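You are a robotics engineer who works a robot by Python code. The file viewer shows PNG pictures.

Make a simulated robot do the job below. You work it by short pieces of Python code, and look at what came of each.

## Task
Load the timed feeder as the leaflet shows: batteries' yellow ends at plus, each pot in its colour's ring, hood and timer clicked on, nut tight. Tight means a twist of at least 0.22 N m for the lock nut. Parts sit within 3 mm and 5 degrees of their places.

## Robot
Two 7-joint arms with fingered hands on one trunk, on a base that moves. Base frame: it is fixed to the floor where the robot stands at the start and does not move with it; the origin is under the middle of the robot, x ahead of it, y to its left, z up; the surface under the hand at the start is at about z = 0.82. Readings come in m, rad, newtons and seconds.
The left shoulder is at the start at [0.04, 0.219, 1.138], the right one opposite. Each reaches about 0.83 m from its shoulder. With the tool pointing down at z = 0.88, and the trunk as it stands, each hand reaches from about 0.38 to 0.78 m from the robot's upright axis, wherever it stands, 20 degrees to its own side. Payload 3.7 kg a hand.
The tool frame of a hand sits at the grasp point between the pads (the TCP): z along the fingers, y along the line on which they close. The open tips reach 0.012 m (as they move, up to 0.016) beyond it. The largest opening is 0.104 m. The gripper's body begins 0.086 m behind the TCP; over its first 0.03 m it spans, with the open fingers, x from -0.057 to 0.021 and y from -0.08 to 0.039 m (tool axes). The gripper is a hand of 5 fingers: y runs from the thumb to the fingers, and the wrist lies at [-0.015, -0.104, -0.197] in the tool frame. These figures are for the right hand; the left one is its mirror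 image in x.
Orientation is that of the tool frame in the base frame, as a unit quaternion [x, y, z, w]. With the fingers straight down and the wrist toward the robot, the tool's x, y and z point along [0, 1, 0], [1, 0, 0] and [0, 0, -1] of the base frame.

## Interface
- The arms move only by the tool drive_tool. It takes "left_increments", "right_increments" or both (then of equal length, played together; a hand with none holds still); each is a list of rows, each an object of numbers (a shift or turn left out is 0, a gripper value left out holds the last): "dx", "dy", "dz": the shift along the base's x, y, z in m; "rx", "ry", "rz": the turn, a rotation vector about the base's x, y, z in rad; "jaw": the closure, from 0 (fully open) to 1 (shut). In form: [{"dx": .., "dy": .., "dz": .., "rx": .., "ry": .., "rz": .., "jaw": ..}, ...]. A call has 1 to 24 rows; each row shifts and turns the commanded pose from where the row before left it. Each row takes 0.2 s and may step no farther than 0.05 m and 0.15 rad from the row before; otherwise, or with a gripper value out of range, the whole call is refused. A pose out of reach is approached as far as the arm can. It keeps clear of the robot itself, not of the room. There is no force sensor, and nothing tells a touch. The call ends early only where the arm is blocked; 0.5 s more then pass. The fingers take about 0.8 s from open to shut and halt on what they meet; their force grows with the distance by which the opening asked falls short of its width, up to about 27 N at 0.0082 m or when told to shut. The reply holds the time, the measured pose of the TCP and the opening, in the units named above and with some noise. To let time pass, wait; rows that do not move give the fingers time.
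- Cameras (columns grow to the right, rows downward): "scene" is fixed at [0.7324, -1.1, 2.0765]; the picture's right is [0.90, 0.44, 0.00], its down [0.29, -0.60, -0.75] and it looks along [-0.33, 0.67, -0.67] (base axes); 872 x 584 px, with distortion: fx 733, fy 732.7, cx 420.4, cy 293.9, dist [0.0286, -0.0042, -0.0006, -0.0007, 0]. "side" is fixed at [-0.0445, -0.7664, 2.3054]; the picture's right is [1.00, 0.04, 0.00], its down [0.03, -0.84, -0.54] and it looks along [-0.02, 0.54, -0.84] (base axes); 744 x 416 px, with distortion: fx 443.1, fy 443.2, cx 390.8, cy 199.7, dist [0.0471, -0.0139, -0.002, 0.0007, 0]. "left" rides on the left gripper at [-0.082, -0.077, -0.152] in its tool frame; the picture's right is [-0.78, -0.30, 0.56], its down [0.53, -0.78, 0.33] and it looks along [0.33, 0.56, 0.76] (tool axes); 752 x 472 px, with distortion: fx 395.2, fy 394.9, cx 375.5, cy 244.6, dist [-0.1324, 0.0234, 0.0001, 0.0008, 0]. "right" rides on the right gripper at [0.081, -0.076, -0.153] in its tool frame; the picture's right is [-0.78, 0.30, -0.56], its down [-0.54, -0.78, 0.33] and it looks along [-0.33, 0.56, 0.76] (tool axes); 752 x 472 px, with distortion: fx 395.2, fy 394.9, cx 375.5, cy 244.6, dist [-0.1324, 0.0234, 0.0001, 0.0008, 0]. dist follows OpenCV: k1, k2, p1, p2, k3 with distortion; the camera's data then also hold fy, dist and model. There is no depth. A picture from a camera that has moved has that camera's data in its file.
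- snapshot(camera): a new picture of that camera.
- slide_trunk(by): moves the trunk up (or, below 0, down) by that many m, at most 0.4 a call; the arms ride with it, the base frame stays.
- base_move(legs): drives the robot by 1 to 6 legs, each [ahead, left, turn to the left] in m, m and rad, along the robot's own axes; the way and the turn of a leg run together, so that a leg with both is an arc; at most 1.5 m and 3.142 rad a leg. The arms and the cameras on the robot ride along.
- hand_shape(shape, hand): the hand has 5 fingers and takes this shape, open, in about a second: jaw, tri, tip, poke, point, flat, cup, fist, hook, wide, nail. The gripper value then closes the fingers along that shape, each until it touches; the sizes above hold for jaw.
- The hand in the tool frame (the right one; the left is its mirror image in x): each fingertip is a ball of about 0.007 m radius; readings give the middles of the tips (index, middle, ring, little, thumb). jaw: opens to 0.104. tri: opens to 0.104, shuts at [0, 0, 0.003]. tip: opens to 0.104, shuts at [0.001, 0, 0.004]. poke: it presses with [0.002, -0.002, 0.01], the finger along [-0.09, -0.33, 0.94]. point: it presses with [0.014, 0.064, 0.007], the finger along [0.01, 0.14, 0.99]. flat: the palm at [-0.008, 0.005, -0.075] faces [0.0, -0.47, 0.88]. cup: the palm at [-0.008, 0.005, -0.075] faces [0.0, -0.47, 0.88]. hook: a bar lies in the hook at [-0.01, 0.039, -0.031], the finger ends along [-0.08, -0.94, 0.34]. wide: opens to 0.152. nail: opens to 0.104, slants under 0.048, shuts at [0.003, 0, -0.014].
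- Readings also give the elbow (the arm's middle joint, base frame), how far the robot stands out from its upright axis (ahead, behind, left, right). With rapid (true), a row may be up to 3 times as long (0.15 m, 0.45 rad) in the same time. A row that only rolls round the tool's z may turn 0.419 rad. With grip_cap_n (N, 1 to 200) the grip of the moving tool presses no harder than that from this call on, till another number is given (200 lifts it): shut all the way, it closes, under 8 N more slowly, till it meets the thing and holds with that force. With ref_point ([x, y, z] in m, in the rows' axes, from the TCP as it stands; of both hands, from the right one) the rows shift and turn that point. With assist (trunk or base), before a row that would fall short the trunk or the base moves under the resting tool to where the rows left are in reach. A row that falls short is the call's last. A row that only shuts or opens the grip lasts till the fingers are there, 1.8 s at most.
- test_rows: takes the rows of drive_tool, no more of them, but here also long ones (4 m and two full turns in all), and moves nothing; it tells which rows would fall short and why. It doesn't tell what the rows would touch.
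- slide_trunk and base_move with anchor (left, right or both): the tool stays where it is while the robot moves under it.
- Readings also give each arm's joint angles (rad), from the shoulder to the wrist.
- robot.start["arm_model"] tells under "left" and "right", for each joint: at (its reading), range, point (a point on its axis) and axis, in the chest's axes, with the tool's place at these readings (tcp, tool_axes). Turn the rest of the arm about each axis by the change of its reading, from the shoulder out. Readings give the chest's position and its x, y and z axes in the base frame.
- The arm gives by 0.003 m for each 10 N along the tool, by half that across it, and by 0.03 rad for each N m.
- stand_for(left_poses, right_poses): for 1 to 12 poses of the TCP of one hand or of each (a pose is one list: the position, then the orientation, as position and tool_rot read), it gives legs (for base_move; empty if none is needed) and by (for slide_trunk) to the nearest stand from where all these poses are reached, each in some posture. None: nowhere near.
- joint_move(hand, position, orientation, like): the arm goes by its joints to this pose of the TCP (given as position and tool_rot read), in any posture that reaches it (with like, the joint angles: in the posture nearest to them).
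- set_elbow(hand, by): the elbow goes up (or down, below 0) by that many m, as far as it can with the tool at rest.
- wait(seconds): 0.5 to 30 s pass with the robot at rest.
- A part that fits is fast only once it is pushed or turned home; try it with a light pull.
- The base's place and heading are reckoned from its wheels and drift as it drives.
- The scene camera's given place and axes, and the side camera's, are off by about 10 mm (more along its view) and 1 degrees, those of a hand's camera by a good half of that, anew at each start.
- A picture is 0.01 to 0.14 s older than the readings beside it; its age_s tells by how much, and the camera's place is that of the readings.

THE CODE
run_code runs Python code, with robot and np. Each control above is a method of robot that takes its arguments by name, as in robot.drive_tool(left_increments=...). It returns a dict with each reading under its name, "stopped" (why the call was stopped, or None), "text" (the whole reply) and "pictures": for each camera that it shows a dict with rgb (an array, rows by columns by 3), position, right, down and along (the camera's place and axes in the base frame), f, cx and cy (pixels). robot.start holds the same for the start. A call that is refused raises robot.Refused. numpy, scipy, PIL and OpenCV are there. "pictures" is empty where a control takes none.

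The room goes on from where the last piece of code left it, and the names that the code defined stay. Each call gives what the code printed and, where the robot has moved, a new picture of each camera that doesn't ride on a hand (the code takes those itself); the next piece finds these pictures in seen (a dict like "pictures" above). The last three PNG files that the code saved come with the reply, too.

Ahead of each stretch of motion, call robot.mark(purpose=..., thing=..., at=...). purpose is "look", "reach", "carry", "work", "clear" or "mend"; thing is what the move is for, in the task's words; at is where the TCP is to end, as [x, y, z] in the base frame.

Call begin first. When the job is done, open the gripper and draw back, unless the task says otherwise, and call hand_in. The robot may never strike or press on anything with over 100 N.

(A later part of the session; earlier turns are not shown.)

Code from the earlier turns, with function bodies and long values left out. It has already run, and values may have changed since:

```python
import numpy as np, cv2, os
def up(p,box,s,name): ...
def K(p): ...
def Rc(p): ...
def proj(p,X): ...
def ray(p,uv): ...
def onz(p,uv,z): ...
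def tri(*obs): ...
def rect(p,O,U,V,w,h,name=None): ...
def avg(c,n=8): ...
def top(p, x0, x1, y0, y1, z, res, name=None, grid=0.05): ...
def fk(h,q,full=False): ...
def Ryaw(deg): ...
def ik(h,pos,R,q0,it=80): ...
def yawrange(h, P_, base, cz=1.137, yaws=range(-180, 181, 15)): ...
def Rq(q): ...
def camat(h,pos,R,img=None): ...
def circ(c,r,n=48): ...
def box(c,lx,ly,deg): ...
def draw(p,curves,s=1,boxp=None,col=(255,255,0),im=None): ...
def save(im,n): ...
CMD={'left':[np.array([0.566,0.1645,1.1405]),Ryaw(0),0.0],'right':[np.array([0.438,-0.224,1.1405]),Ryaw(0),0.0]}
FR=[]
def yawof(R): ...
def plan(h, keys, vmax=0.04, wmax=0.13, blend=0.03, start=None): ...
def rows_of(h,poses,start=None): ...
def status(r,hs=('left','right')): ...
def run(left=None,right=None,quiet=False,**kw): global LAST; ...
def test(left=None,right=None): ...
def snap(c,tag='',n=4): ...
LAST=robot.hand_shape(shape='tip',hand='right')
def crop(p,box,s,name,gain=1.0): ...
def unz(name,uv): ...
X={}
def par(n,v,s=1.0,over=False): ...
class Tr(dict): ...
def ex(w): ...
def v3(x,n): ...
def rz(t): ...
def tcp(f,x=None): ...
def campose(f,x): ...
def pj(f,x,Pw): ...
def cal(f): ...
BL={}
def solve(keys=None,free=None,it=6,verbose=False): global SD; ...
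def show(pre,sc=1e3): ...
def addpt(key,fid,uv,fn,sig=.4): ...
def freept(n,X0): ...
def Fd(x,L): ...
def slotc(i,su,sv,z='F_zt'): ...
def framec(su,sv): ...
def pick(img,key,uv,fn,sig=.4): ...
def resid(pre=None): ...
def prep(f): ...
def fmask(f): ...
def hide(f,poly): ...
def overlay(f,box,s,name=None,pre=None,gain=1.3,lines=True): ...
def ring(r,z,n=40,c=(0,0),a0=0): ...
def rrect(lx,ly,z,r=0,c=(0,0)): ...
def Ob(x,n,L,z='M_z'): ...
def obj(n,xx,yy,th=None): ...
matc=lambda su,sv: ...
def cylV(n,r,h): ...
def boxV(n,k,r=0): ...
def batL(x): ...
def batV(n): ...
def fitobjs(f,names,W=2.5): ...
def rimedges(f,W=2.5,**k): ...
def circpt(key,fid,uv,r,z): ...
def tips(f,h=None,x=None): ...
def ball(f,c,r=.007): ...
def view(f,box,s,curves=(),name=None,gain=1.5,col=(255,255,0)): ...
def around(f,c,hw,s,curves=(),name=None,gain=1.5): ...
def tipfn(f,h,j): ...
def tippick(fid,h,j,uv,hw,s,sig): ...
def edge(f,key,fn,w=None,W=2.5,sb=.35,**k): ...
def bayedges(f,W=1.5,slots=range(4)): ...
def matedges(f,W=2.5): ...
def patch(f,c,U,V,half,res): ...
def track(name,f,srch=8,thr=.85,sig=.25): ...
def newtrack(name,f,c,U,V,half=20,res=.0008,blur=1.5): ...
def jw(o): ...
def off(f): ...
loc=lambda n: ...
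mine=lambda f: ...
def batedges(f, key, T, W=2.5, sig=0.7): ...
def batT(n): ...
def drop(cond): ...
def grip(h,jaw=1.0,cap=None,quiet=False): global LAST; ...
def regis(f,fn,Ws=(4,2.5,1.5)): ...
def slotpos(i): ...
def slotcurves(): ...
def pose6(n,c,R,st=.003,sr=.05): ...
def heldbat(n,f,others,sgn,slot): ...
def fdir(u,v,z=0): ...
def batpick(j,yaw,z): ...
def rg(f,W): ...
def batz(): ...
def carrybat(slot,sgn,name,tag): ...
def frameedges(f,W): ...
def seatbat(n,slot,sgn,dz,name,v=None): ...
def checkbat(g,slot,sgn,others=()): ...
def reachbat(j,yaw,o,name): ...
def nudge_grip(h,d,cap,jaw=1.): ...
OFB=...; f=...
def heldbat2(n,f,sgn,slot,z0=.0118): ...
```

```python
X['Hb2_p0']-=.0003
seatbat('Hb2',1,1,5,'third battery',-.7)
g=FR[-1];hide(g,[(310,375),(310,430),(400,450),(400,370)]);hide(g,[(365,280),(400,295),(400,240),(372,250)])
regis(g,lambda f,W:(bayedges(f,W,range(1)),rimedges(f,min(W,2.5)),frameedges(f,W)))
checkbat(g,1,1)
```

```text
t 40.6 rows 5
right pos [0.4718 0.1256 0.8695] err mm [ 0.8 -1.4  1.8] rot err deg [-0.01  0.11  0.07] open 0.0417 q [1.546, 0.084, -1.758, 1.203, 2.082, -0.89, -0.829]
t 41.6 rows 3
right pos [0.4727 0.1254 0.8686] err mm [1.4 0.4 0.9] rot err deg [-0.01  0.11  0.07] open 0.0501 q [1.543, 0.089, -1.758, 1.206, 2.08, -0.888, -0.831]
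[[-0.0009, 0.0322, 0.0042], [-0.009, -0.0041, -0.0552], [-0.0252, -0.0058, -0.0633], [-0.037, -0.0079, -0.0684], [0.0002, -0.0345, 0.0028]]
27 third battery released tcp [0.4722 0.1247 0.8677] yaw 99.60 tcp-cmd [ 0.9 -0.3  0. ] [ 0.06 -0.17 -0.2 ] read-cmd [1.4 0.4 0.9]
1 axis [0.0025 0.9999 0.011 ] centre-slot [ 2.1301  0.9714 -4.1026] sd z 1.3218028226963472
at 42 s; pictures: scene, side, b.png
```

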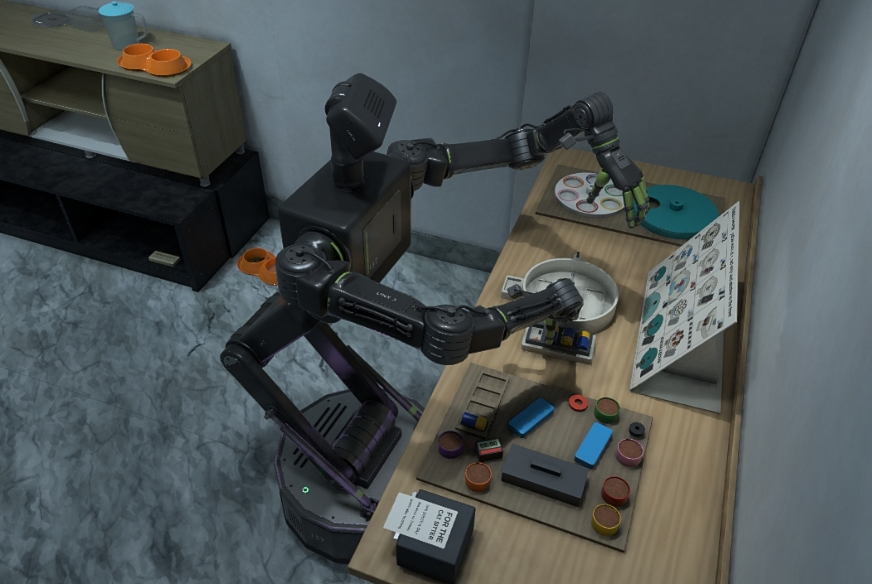

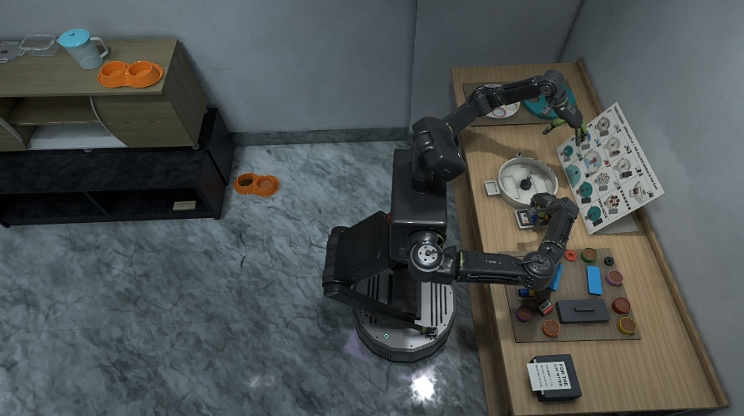

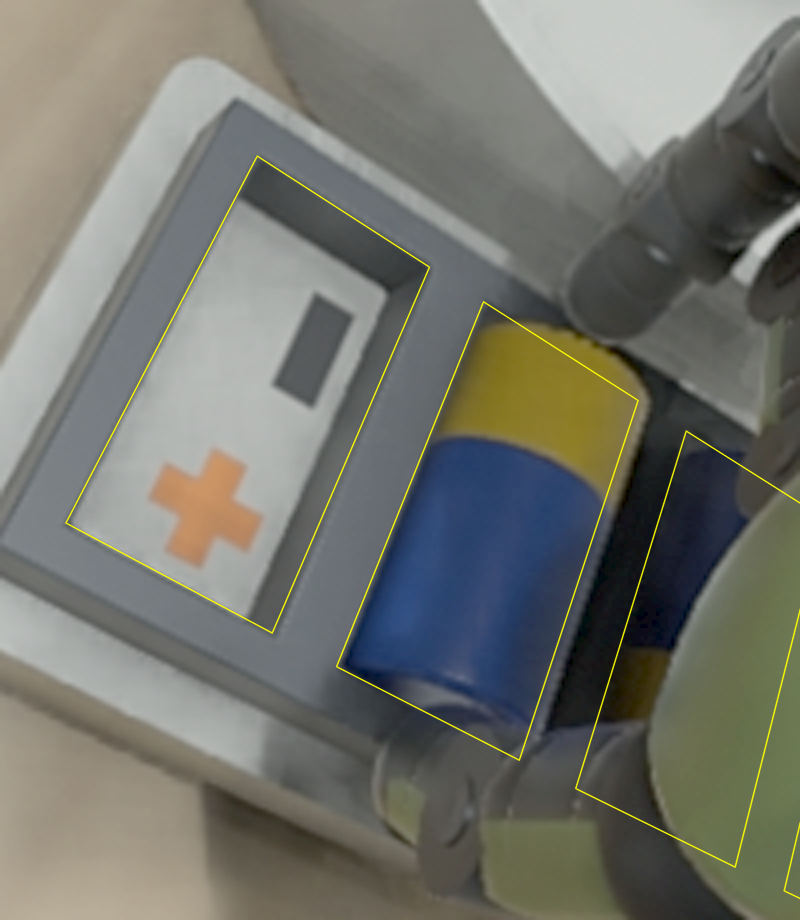

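```python
f=reachbat(3,184.85,np.array([-.0003,-.0008,.0015]),'fourth battery')
```

```text
t 45.6 rows 18
right pos [ 0.4116 -0.1815  0.854 ] err mm [ 2.1 -1.7  1. ] rot err deg [-0.18  0.32  0.26] open 0.0657 q [1.541, 0.553, -1.782, 1.454, 2.039, -1.796, -2.325]
28 b3 open tcp [ 0.4112 -0.1811  0.8553] yaw -175.12 tcp-cmd [ 1.7 -1.3  2.3] [-0.22  0.34  0.03] read-cmd [ 2.1 -1.7  1. ]
miss mm [ 2.0144 -0.5327  0.7812]
at 46 s; pictures: scene, side, a.png
```

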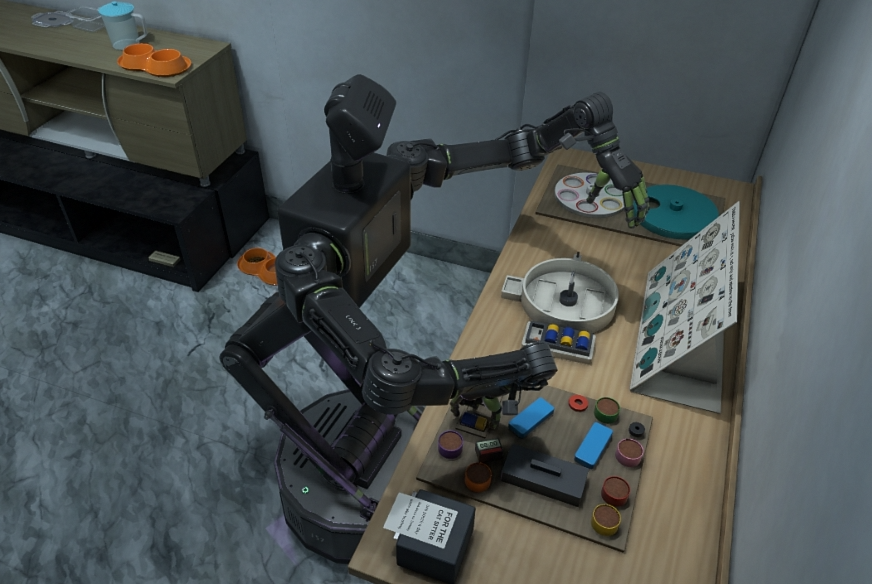

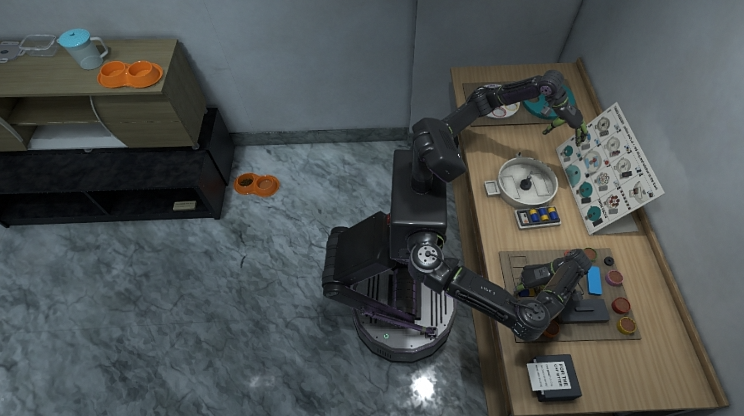

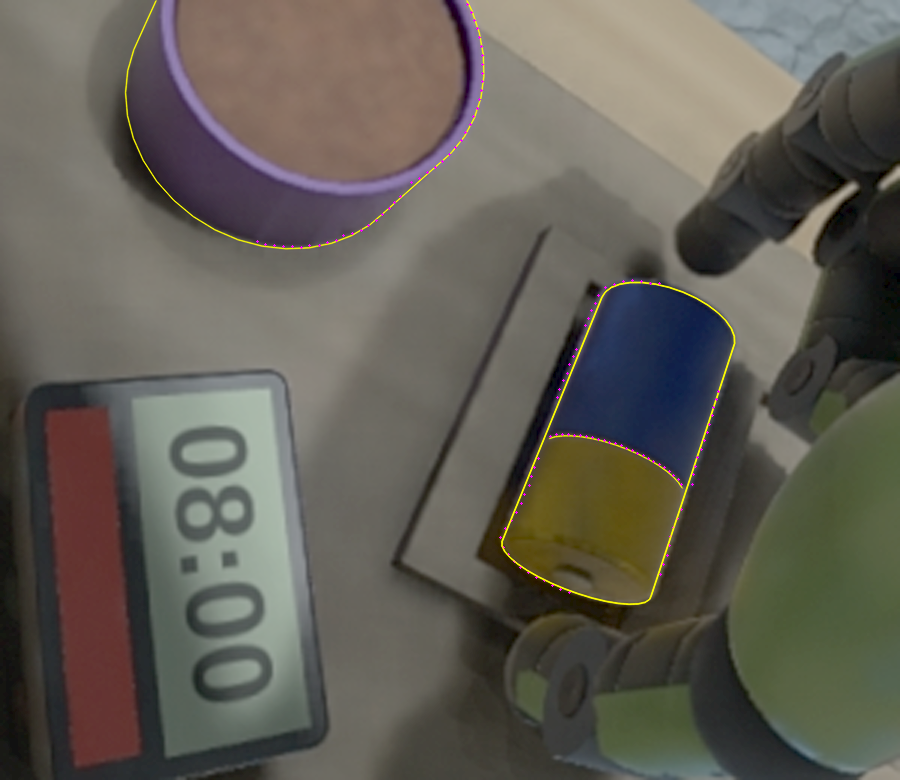

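```python
nudge_grip('right',[-.0013,.0002,-.0008],12)
def carrybat2(slot,sgn,name,tag):
    FY=np.degrees(X['F_th']);R=Ryaw(FY+90)
    tp=slotpos(slot)+fdir(0,-.5*sgn,18)-R@[.0,-.0025,.0115]-OFB
    p0=CMD['right'][0]
    robot.mark(purpose='carry',thing=name,at=[float(v) for v in tp-[0,0,.017]])
    run(right=plan('right',[(p0+[0,0,.042],None,None,.025),(tp+[0,0,.02],R,None),(tp,None,None,.015)]))
    f=snap('right',tag)
    hide(f,[(310,370),(310,430),(400,450),(400,370)]);hide(f,[(355,285),(400,295),(400,240),(372,250)])
    return f
if 0.040<LAST['right_opening']<0.048:
    OFB=np.array([.0008,-.0003,.0015])
    f=carrybat2(0,-1,'fourth battery','b3 over')
    regis(f,lambda f,W:(rimedges(f,W),frameedges(f,W)))
    T=heldbat2('Hb3',f,-1,0,.0118)
    overlay(f,(150,20,470,440),3,'a.png',gain=1.5)
```

```text
t 47.7 rows 3
right pos [ 0.4087 -0.1803  0.8545] err mm [ 0.5 -0.7  2.3] rot err deg [-0.09  0.24  0.26] open 0.0429 q [1.539, 0.555, -1.78, 1.464, 2.039, -1.792, -2.316]
tips [[0.0001, 0.0267, 0.0046], [-0.0084, -0.0041, -0.0527], [0.0004, -0.0323, 0.0033]]
t 51.6 rows 17
right pos [0.4386 0.1199 0.8823] err mm [ 1.2 -1.4  1.8] rot err deg [-0.12  0.1  -0.05] open 0.0426 q [1.637, 0.14, -1.845, 1.398, 2.105, -0.784, -0.723]
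29 b3 over tcp [0.4395 0.1197 0.8818] yaw 99.53 tcp-cmd [ 2.1 -1.6  1.3] [-0.11 -0.14 -0.27] read-cmd [ 1.2 -1.4  1.8]
ym -0.0022000000000000006 in tool [-0.1188 -1.6591 11.0702] axis in feeder [-0.0092 -0.9996 -0.0256] centre-slot (u,v,z) mm [ 1.1493 -0.1824 18.2146]
at 52 s; pictures: scene, side, a.png
```

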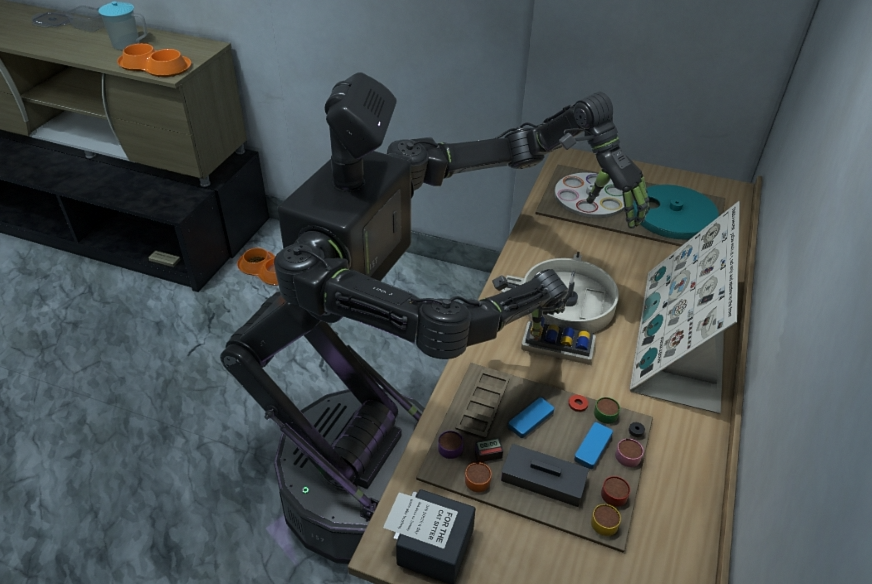

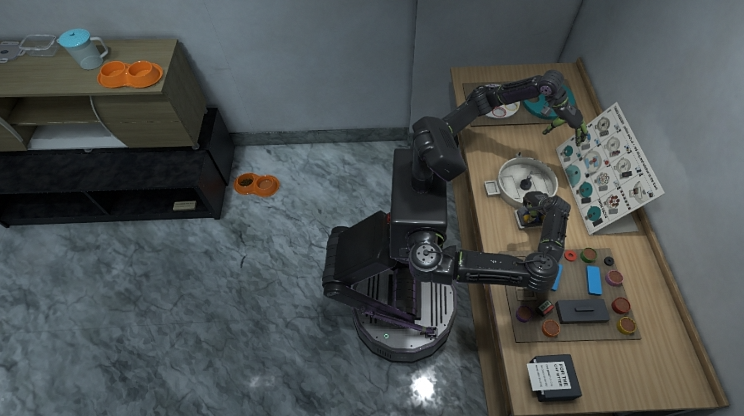

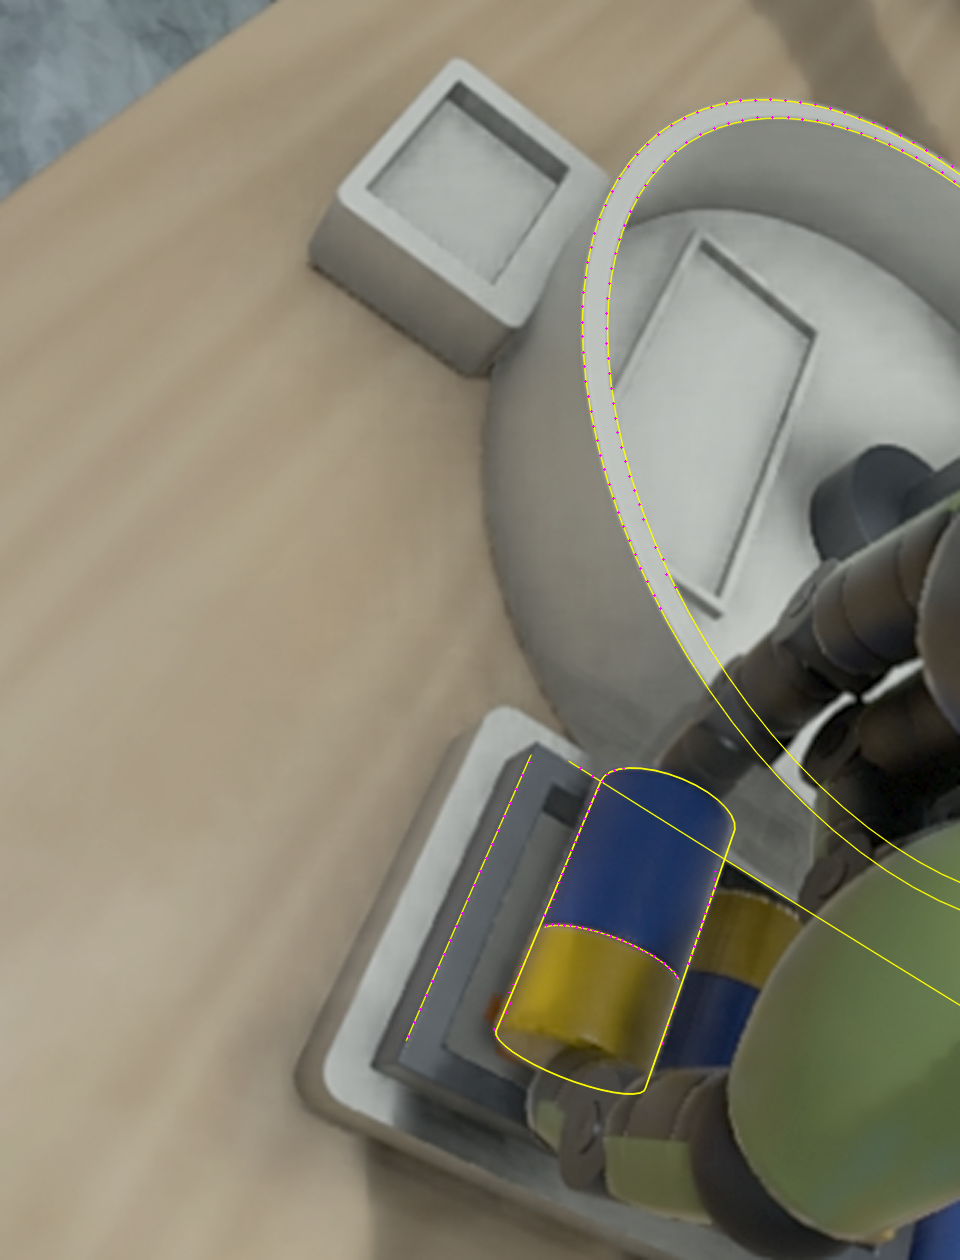

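```python
seatbat('Hb3',0,-1,1.5,'fourth battery',.3)
g=FR[-1];hide(g,[(310,375),(310,430),(400,450),(400,370)]);hide(g,[(365,280),(400,295),(400,240),(372,250)])
regis(g,lambda f,W:(rimedges(f,W),frameedges(f,W)))
checkbat(g,0,-1)
a=crop(FR[3],(225,190,345,345),6,'a.png',2.0);crop(FR[6],(492,438,596,512),12,'c.png',2.0);
```

```text
t 52.9 rows 5
right pos [0.4373 0.121  0.8651] err mm [ 1.1 -0.6  1.3] rot err deg [-0.11 -0.01 -0.28] open 0.0423 q [1.607, 0.134, -1.855, 1.395, 2.08, -0.763, -0.723]
right pos [0.4353 0.1213 0.8643] err mm [-0.9 -0.3  0.5] rot err deg [ 0.1   0.12 -0.16] open 0.0567 q [1.606, 0.134, -1.855, 1.396, 2.082, -0.763, -0.723]
tips [0.0005, 0.035, 0.0035] [-0.0092, -0.0037, -0.0473] [0.0004, -0.0363, 0.0034]
[[0.0005, 0.035, 0.0035], [-0.0092, -0.0037, -0.0473], [-0.0251, -0.0079, -0.058], [-0.0375, -0.0094, -0.0624], [0.0004, -0.0363, 0.0034]]
30 fourth battery released tcp [0.4364 0.1213 0.8649] yaw 99.67 tcp-cmd [ 0.2 -0.3  1. ] [-0.04 -0.11 -0.13] read-cmd [-0.9 -0.3  0.5]
0 axis [ 0.0034 -0.9995 -0.0306] centre-slot [0.4623 1.4428 0.5981] sd z 1.16523812821998
at 54 s; pictures: scene, side, b.png, a.png, c.png
```

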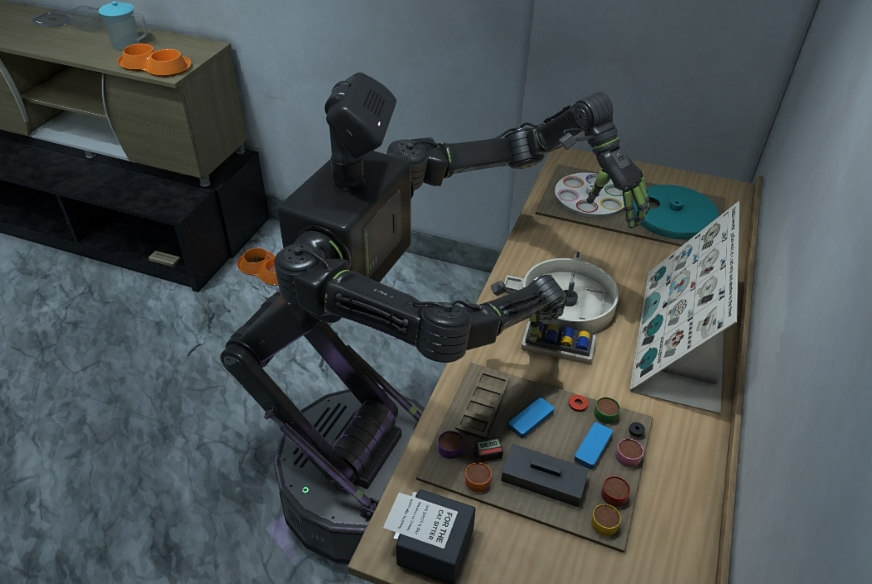

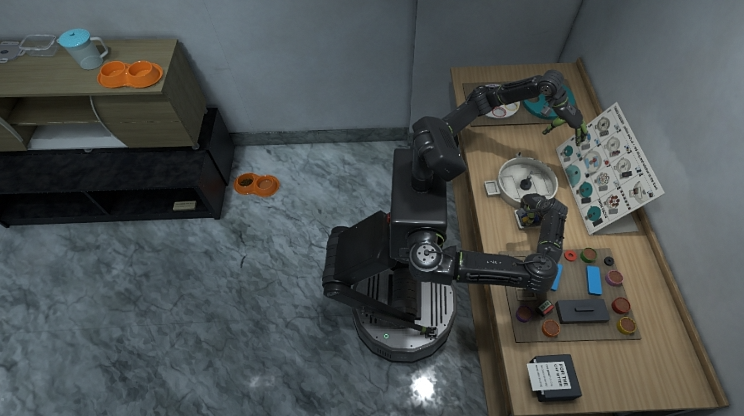

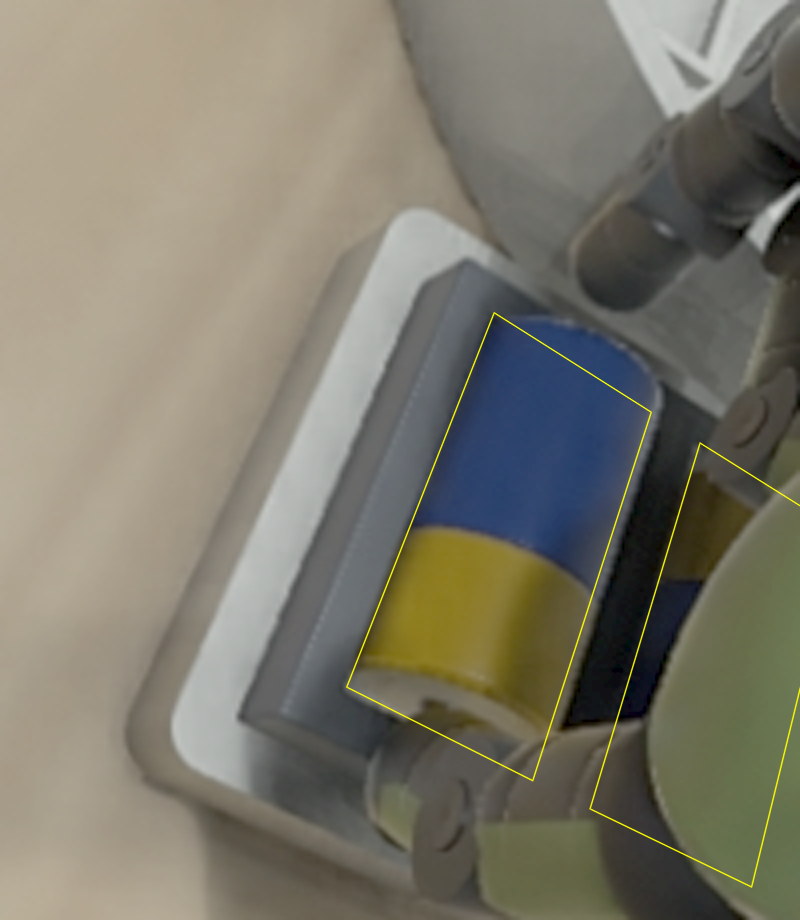

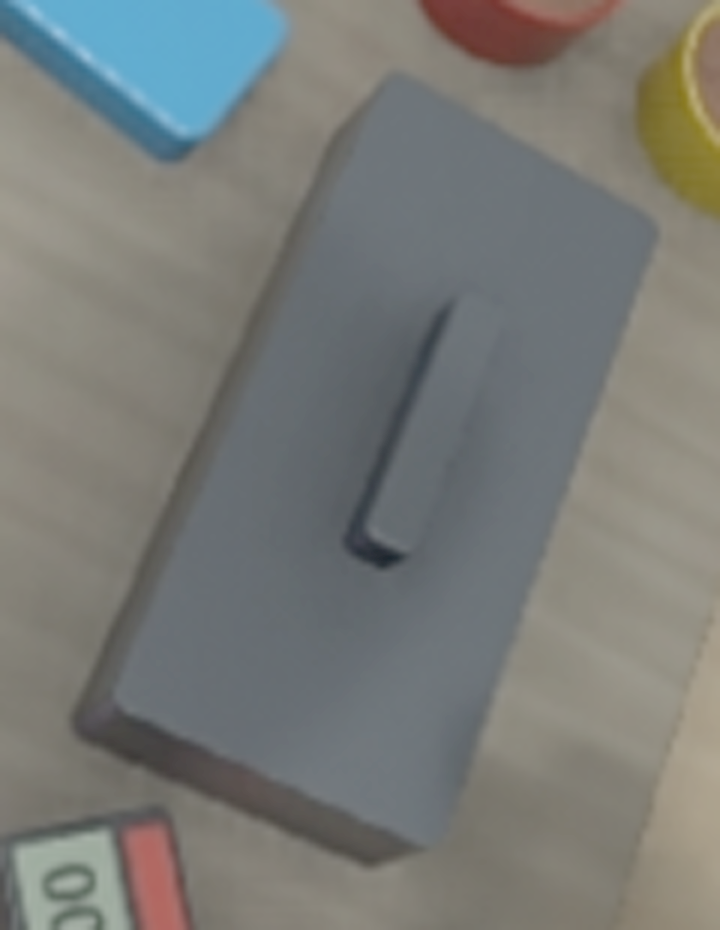

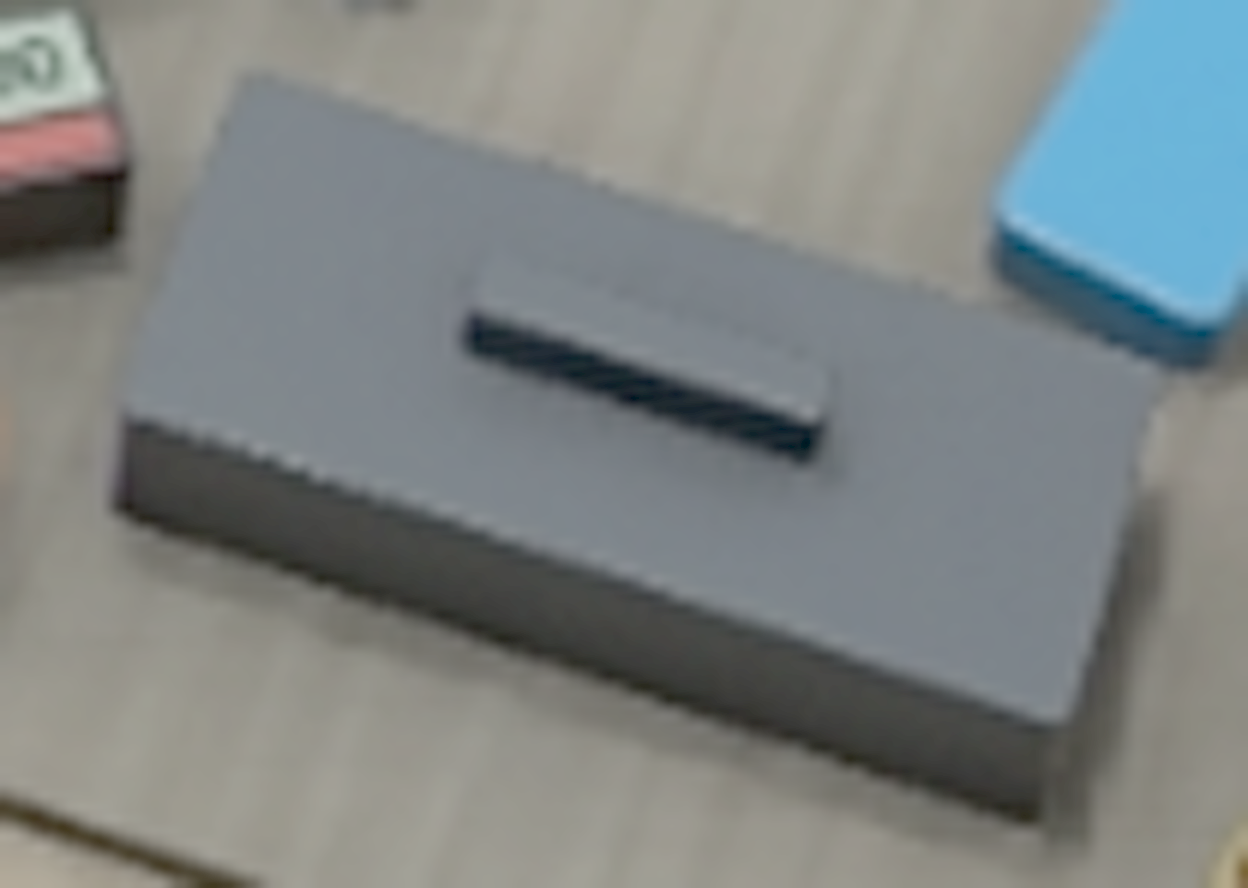

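```python
par('rib_l',.06,.01);par('rib_w',.012,.005);par('rib_h',.012,.005)
def hoodc(su,sv,t): return lambda x:Ob(x,'hood',[su*x['hood_l']/2,sv*x['hood_w']/2,t*x['hood_h']])
def ribc(su,sv,t): return lambda x:Ob(x,'hood',[su*x['rib_l']/2,sv*x['rib_w']/2,x['hood_h']+t*x['rib_h']])
for k,uv in {(1,1,1):(393,67),(1,-1,1):(661,226),(-1,-1,1):(436,848),(-1,1,1):(112,706),(-1,1,0):(70,728),(-1,-1,0):(372,868)}.items(): pick('a.png',f'hood{k}',uv,hoodc(*k),.5)
for k,uv in {(-1,1,1):(363,532),(-1,-1,1):(410,557),(1,1,1):(455,292),(-1,1,0):(342,548),(-1,-1,0):(386,570)}.items(): pick('a.png',f'hoodr{k}',uv,ribc(*k),.5)
for k,uv in {(-1,1,1):(248,70),(1,1,1):(1166,372),(1,-1,1):(1063,727),(-1,-1,1):(124,414),(-1,-1,0):(113,510),(1,-1,0):(1040,823)}.items(): pick('c.png',f'hood{k}',uv,hoodc(*k),.4)
for k,uv in {(-1,-1,1):(466,312),(1,-1,1):(822,426),(1,1,1):(836,368),(-1,1,1):(482,255),(-1,-1,0):(462,350),(1,-1,0):(812,465)}.items(): pick('c.png',f'hoodr{k}',uv,ribc(*k),.4)
drop(lambda k:k[1][0] in 'HS')
solve(it=3);show('hood');show('rib');show('F_');show('M_z')
crop(FR[13],(195,0,455,250),5,'a.png',1.0)
crop(FR[29],(240,30,400,240),6,'b.png',1.0)
crop(FR[4],(470,300,752,472),5,'c.png',1.0);
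```

```text
hood_x=586.59±0.51  hood_y=-239.56±0.47  hood_th=4.68±0.13  hood_l=154.96±0.42  hood_w=70.92±0.35  hood_h=27.64±0.39
rib_l=58.24±0.46  rib_w=10.68±0.48  rib_h=12.61±0.59
F_x=465.20±0.45  F_y=280.69±0.49  F_th=9.84±0.08  F_bu=0.00  F_bv=-156.01±0.25  F_pit=36.00±0.06  F_sw=27.08±0.06  F_sl=52.26±0.09  F_fl=73.74±0.14  F_fw=31.49±0.07  F_zt=852.62±0.84  F_zf=839.86±0.85  F_R=115.94±0.19  F_Ri=110.06±0.19  F_zr=868.42±0.84  F_zb=830.00
M_z=831.04±0.85
at 54 s; pictures: a.png, b.png, c.png
```

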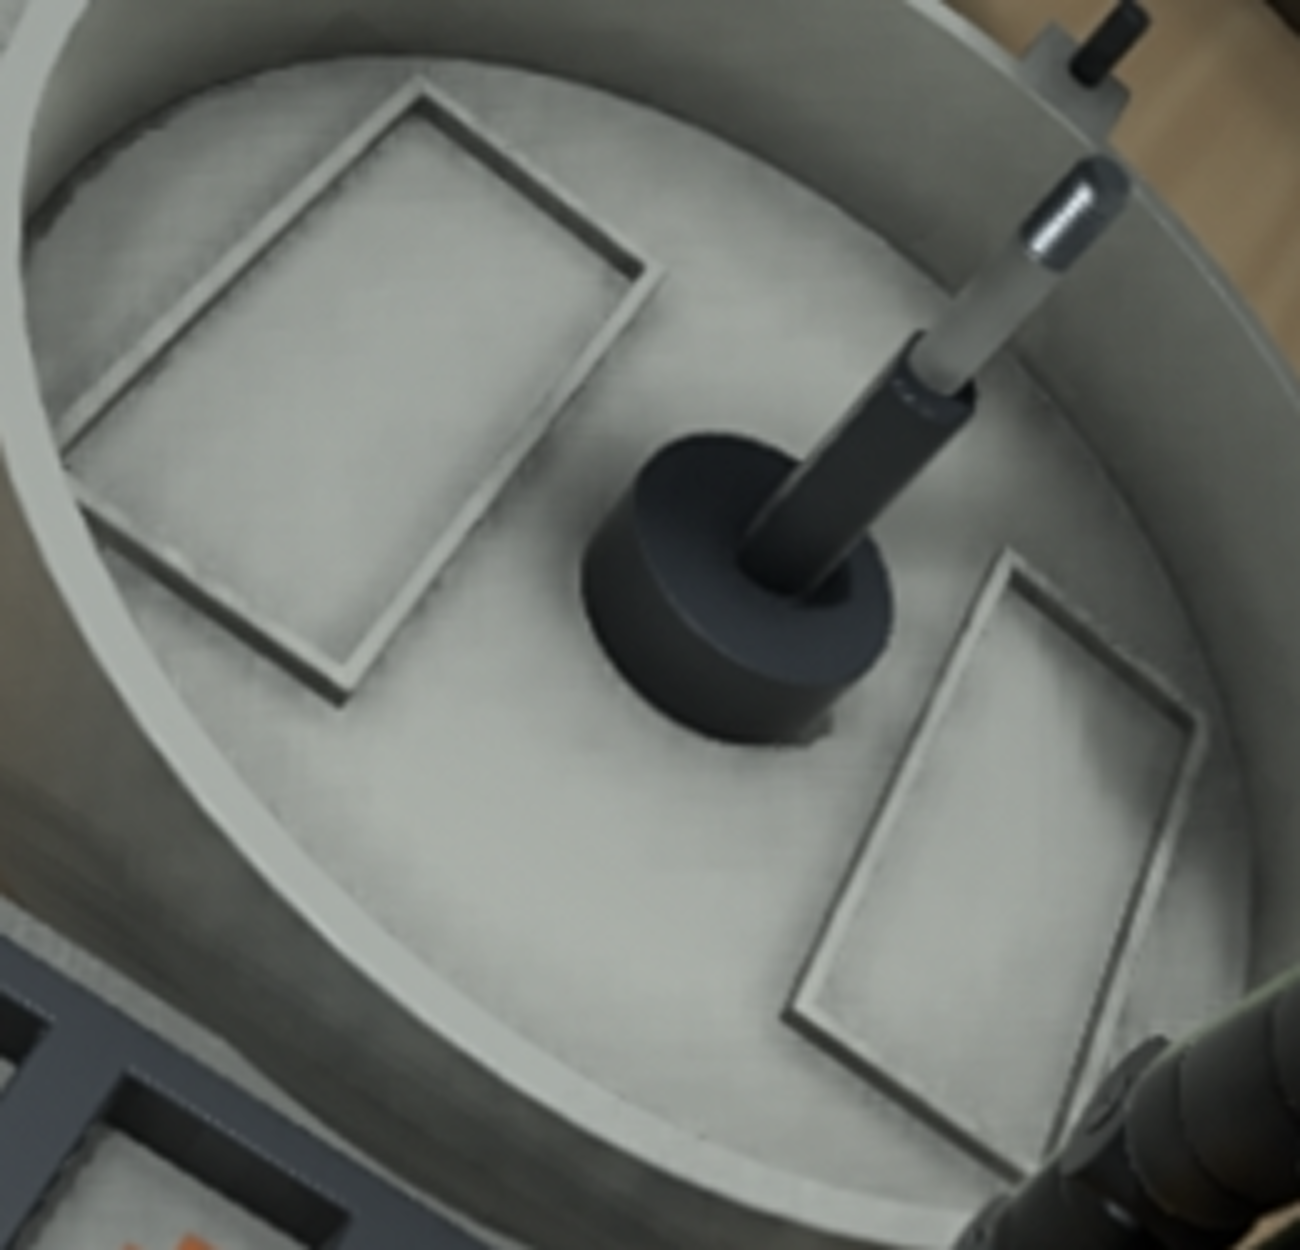

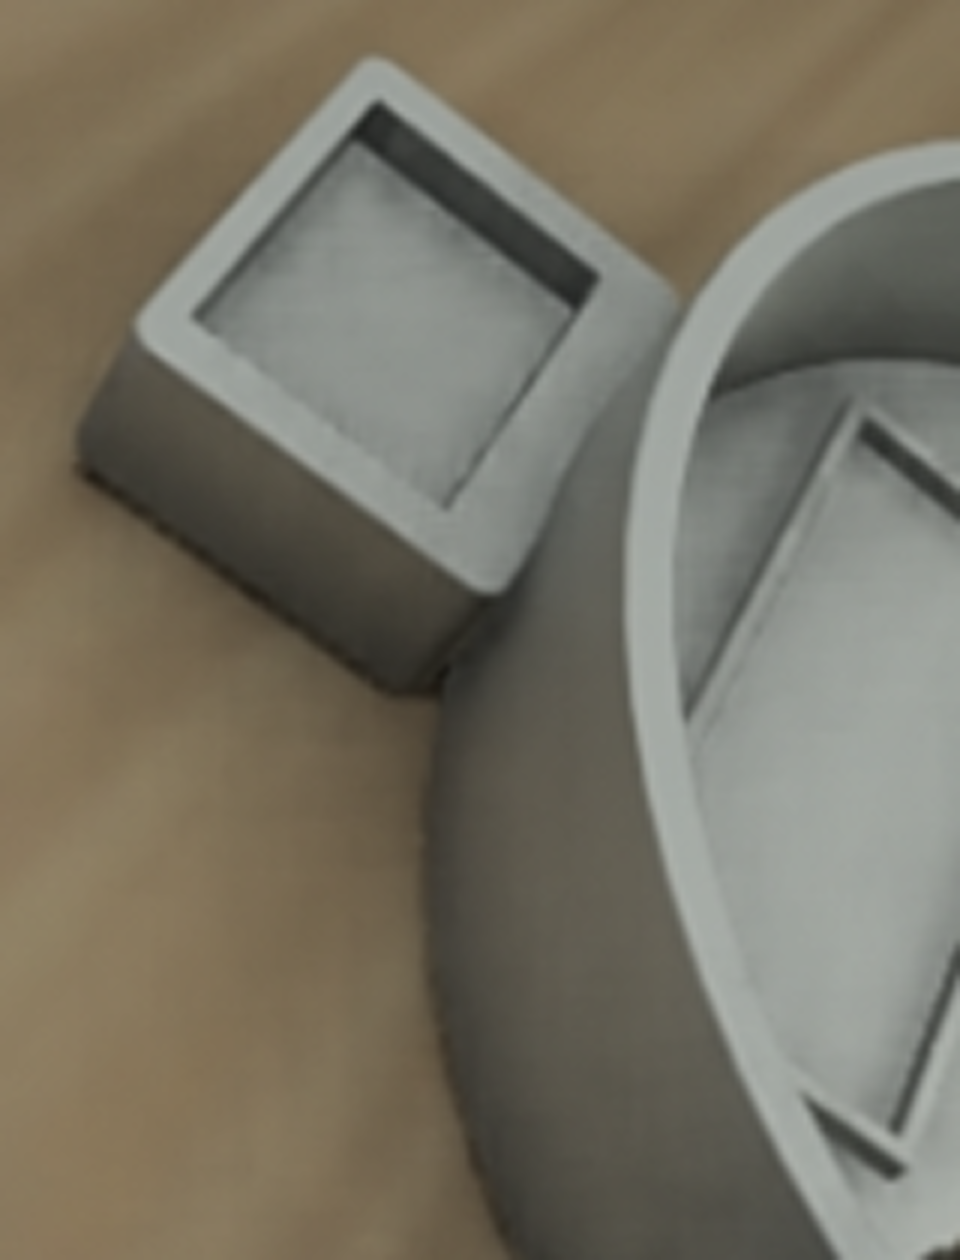

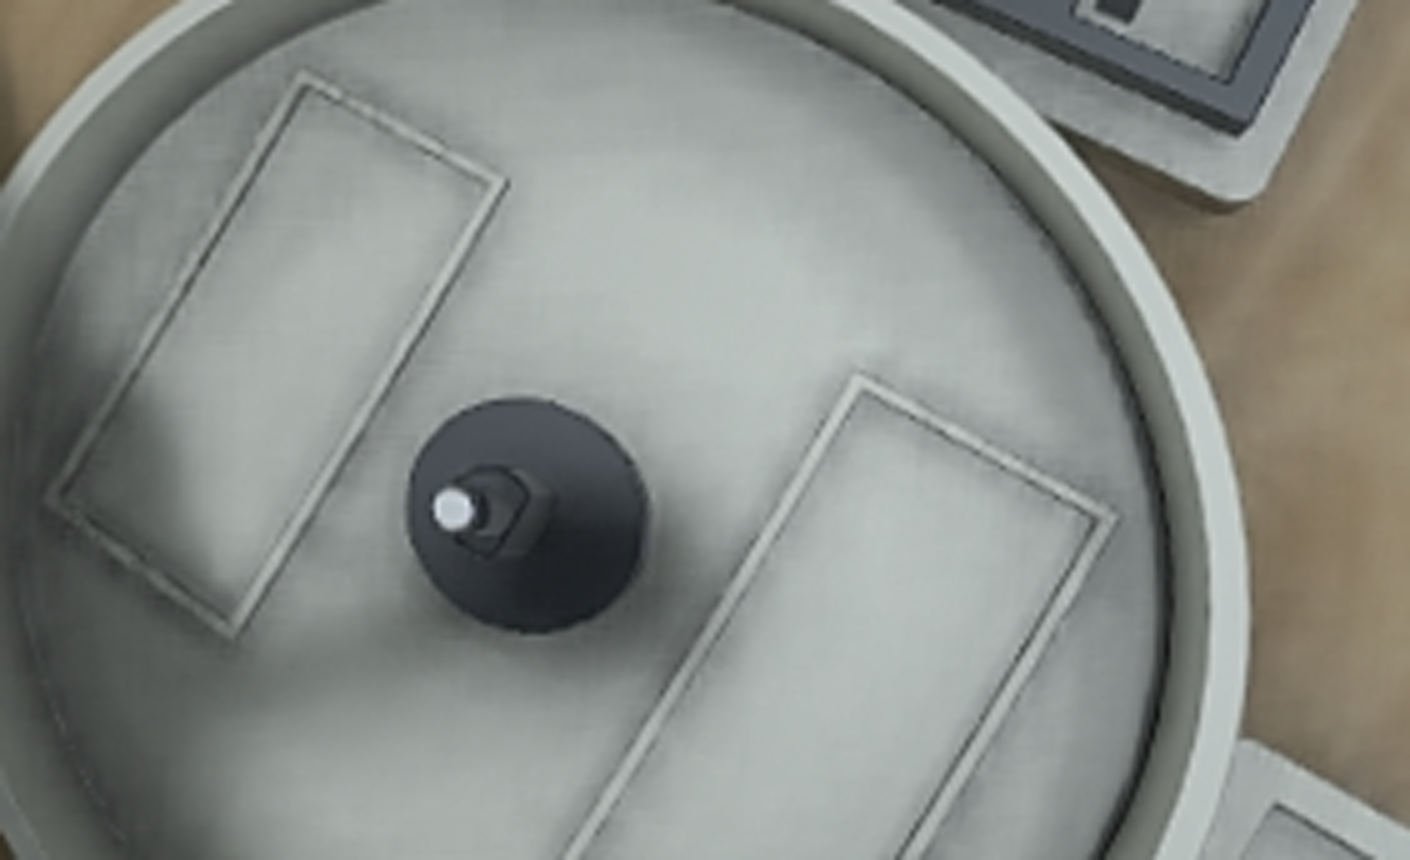

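```python
for n,v in dict(pu=.055,pl=.105,pw=.042,pt=.003,pz=.835,su=-.143,sL=.046,sW=.036,sz=.852,szf=.844,hr=.02,hz=.85,dz=.895,tz=.935,pv=.128,pz0=.868,pz1=.885,dr=.007,tr=.004,ql=.162,qw=.08,qv=-.155,qr=.006).items(): par('F_'+n,v,.03)
def pockc(s,su,sv,o=0,z='F_pz'): return lambda x:Fd(x,[s*x['F_pu']+su*(x['F_pw']/2+o*x['F_pt']),sv*(x['F_pl']/2+o*x['F_pt']),x[z]])
def sockc(su,sv,z='F_sz'): return lambda x:Fd(x,[x['F_su']+su*x['F_sW']/2,sv*x['F_sL']/2,x[z]])
axp=lambda z,v=None:(lambda x:Fd(x,[0,x[v] if v else 0,x[z]]))
for k,uv in {(-1,-1,1):(422,95),(-1,1,1):(645,269),(-1,1,-1):(340,668),(-1,-1,1,1):(420,76),(-1,1,1,1):(668,268),(-1,1,-1,1):(346,692),(-1,-1,1,0,'F_zb'):(410,116),(-1,1,-1,1,'F_zb'):(339,708),(1,-1,1):(1013,568),(1,1,1):(1194,722),(1,-1,-1):(806,1000),(1,-1,1,1):(1009,547),(1,1,1,1):(1208,718),(1,-1,-1,1):(787,1005)}.items(): pick('a.png',f'pk{k}',uv,pockc(*k),.5)
for k,uv in {(1,1,-1):(306,84),(1,-1,-1):(493,185),(1,-1,1):(228,623),(1,1,1):(62,497),(1,1,-1,1):(301,68),(1,-1,-1,1):(509,181),(1,-1,1,1):(232,640),(1,1,1,1):(46,500),(-1,1,-1):(863,388),(-1,-1,-1):(1099,521),(-1,1,-1,1):(858,370),(-1,-1,-1,1):(1118,516)}.items(): pick('c.png',f'pk{k}',uv,pockc(*k),.5)
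for k,uv in {(-1,1):(379,99),(1,1):(601,275),(1,-1):(446,511),(-1,-1):(190,316),(-1,1,'F_szf'):(354,137)}.items(): pick('b.png',f'sk{k}',uv,sockc(*k),.4)
for k,uv in {(-1,-1,1):(860,420),(-1,1,-1):(890,1128),(-1,1,-1,1):(908,1163)}.items(): pick('b.png',f'pk{k}',uv,pockc(*k),.6)
pick('c.png','sk',(1277,803),sockc(1,-1),.4)
for z,ua,uc,us in [('F_tz',(1103,181),(453,510),(708,238)),('F_hz',(763,558),(528,515),(665,455)),('F_dz',(937,372),(484,511),(693,342))]:
    pick('a.png',z,ua,axp(z),.6);pick('c.png',z,uc,axp(z),.5);addpt(z,6,(np.array(us)+.5)/9-.5+[495,245],axp(z),.6)
pick('a.png','pin0',(1087,72),axp('F_pz0','F_pv'),.6);pick('a.png','pin1',(1133,12),axp('F_pz1','F_pv'),.6)
addpt('pin1',6,(np.array((750,68))+.5)/9-.5+[495,245],axp('F_pz1','F_pv'),.5);addpt('pin0',6,(np.array((743,103))+.5)/9-.5+[495,245],axp('F_pz0','F_pv'),.5)
addpt('sk',6,(np.array((114,291))+.5)/9-.5+[495,245],sockc(-1,1),.5)
solve(it=4)
def hubedges(f,W): edge(f,'hub',lambda x:Fd(x,np.vstack([ring(x['F_hr'],x['F_zb']),ring(x['F_hr'],x['F_hz'])])),(-1,-1,-1),W,hull=True,minG=12)
def plinth(f,W,**k):
    def keep(P3,p):
        L=(P3-[X['F_x'],X['F_y'],0])@rz(X['F_th']);return (np.hypot(L[:,0],L[:,1])>X['F_R']+.012)
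    edge(f,'plinth',lambda x:Fd(x,rrect(x['F_ql'],x['F_qw'],x['F_zf'],x['F_qr'],(0,x['F_qv']))),(0,0,1),W,closed=True,keep=keep,minG=8,step=4)
for W in(4,2.5,1.5):
    for i in(4,13):hubedges(FR[i],W)
    for i in(5,8,13,29,30):plinth(FR[i],W)
    solve(it=2)
show('F_');show('right');resid(lambda k:k[1][:2] in('pk','sk','F_','pi','hu','pl'))
overlay(FR[13],(30,0,480,440),3,'a.png');
```

```text
F_x=465.19±0.45  F_y=280.89±0.48  F_th=9.83±0.08  F_bu=0.00  F_bv=-156.09±0.24  F_pit=36.03±0.06  F_sw=27.16±0.06  F_sl=52.35±0.09  F_fl=73.72±0.13  F_fw=31.53±0.07  F_zt=852.60±0.84  F_zf=839.54±0.85  F_R=116.05±0.19  F_Ri=110.19±0.18  F_zr=868.47±0.83  F_zb=827.81±0.88  F_pu=60.81±0.13  F_pl=105.67±0.31  F_pw=43.62±0.24  F_pt=2.67±0.14  F_pz=831.56±0.87  F_su=-141.91±0.26  F_sL=51.04±0.38  F_sW=34.61±0.24  F_sz=842.29±0.88  F_szf=835.07±0.96  F_hr=21.85±0.21  F_hz=845.29±0.86  F_dz=887.82±0.95  F_tz=923.19±0.88  F_pv=124.45±2.98  F_pz0=871.99±1.82  F_pz1=885.64±1.72  F_dr=7.00  F_tr=4.00  F_ql=161.83±0.31  F_qw=81.58±0.23  F_qv=-154.37±0.25  F_qr=5.99±0.17
right_t0=0.88±0.31  right_r0=0.33±0.06  right_t1=1.77±0.32  right_r1=-0.24±0.04  right_t2=-4.50±0.77  right_r2=0.17±0.07
{('ed', 2): (54, 0.19, 0.6), ('ed', 3): (43, 0.26, 0.9), ('ed', 4): (96, 0.24, 1.6), ('ed', 5): (112, 0.22, 0.8), ('ed', 6): (30, 0.22, 0.7), ('pt', 13): (38, 0.53, 1.4), ('pt', 4): (32, 0.37, 1.1), ('pt', 29): (16, 0.35, 1.7), ('pt', 6): (12, 0.17, 0.6), ('ed', 13): (172, 0.19, 0.9), ('ed', 8): (95, 0.11, 0.4), ('ed', 29): (48, 0.12, 0.2), ('ed', 30): (49, 0.15, 0.3)}
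at 54 s; pictures: a.png
```

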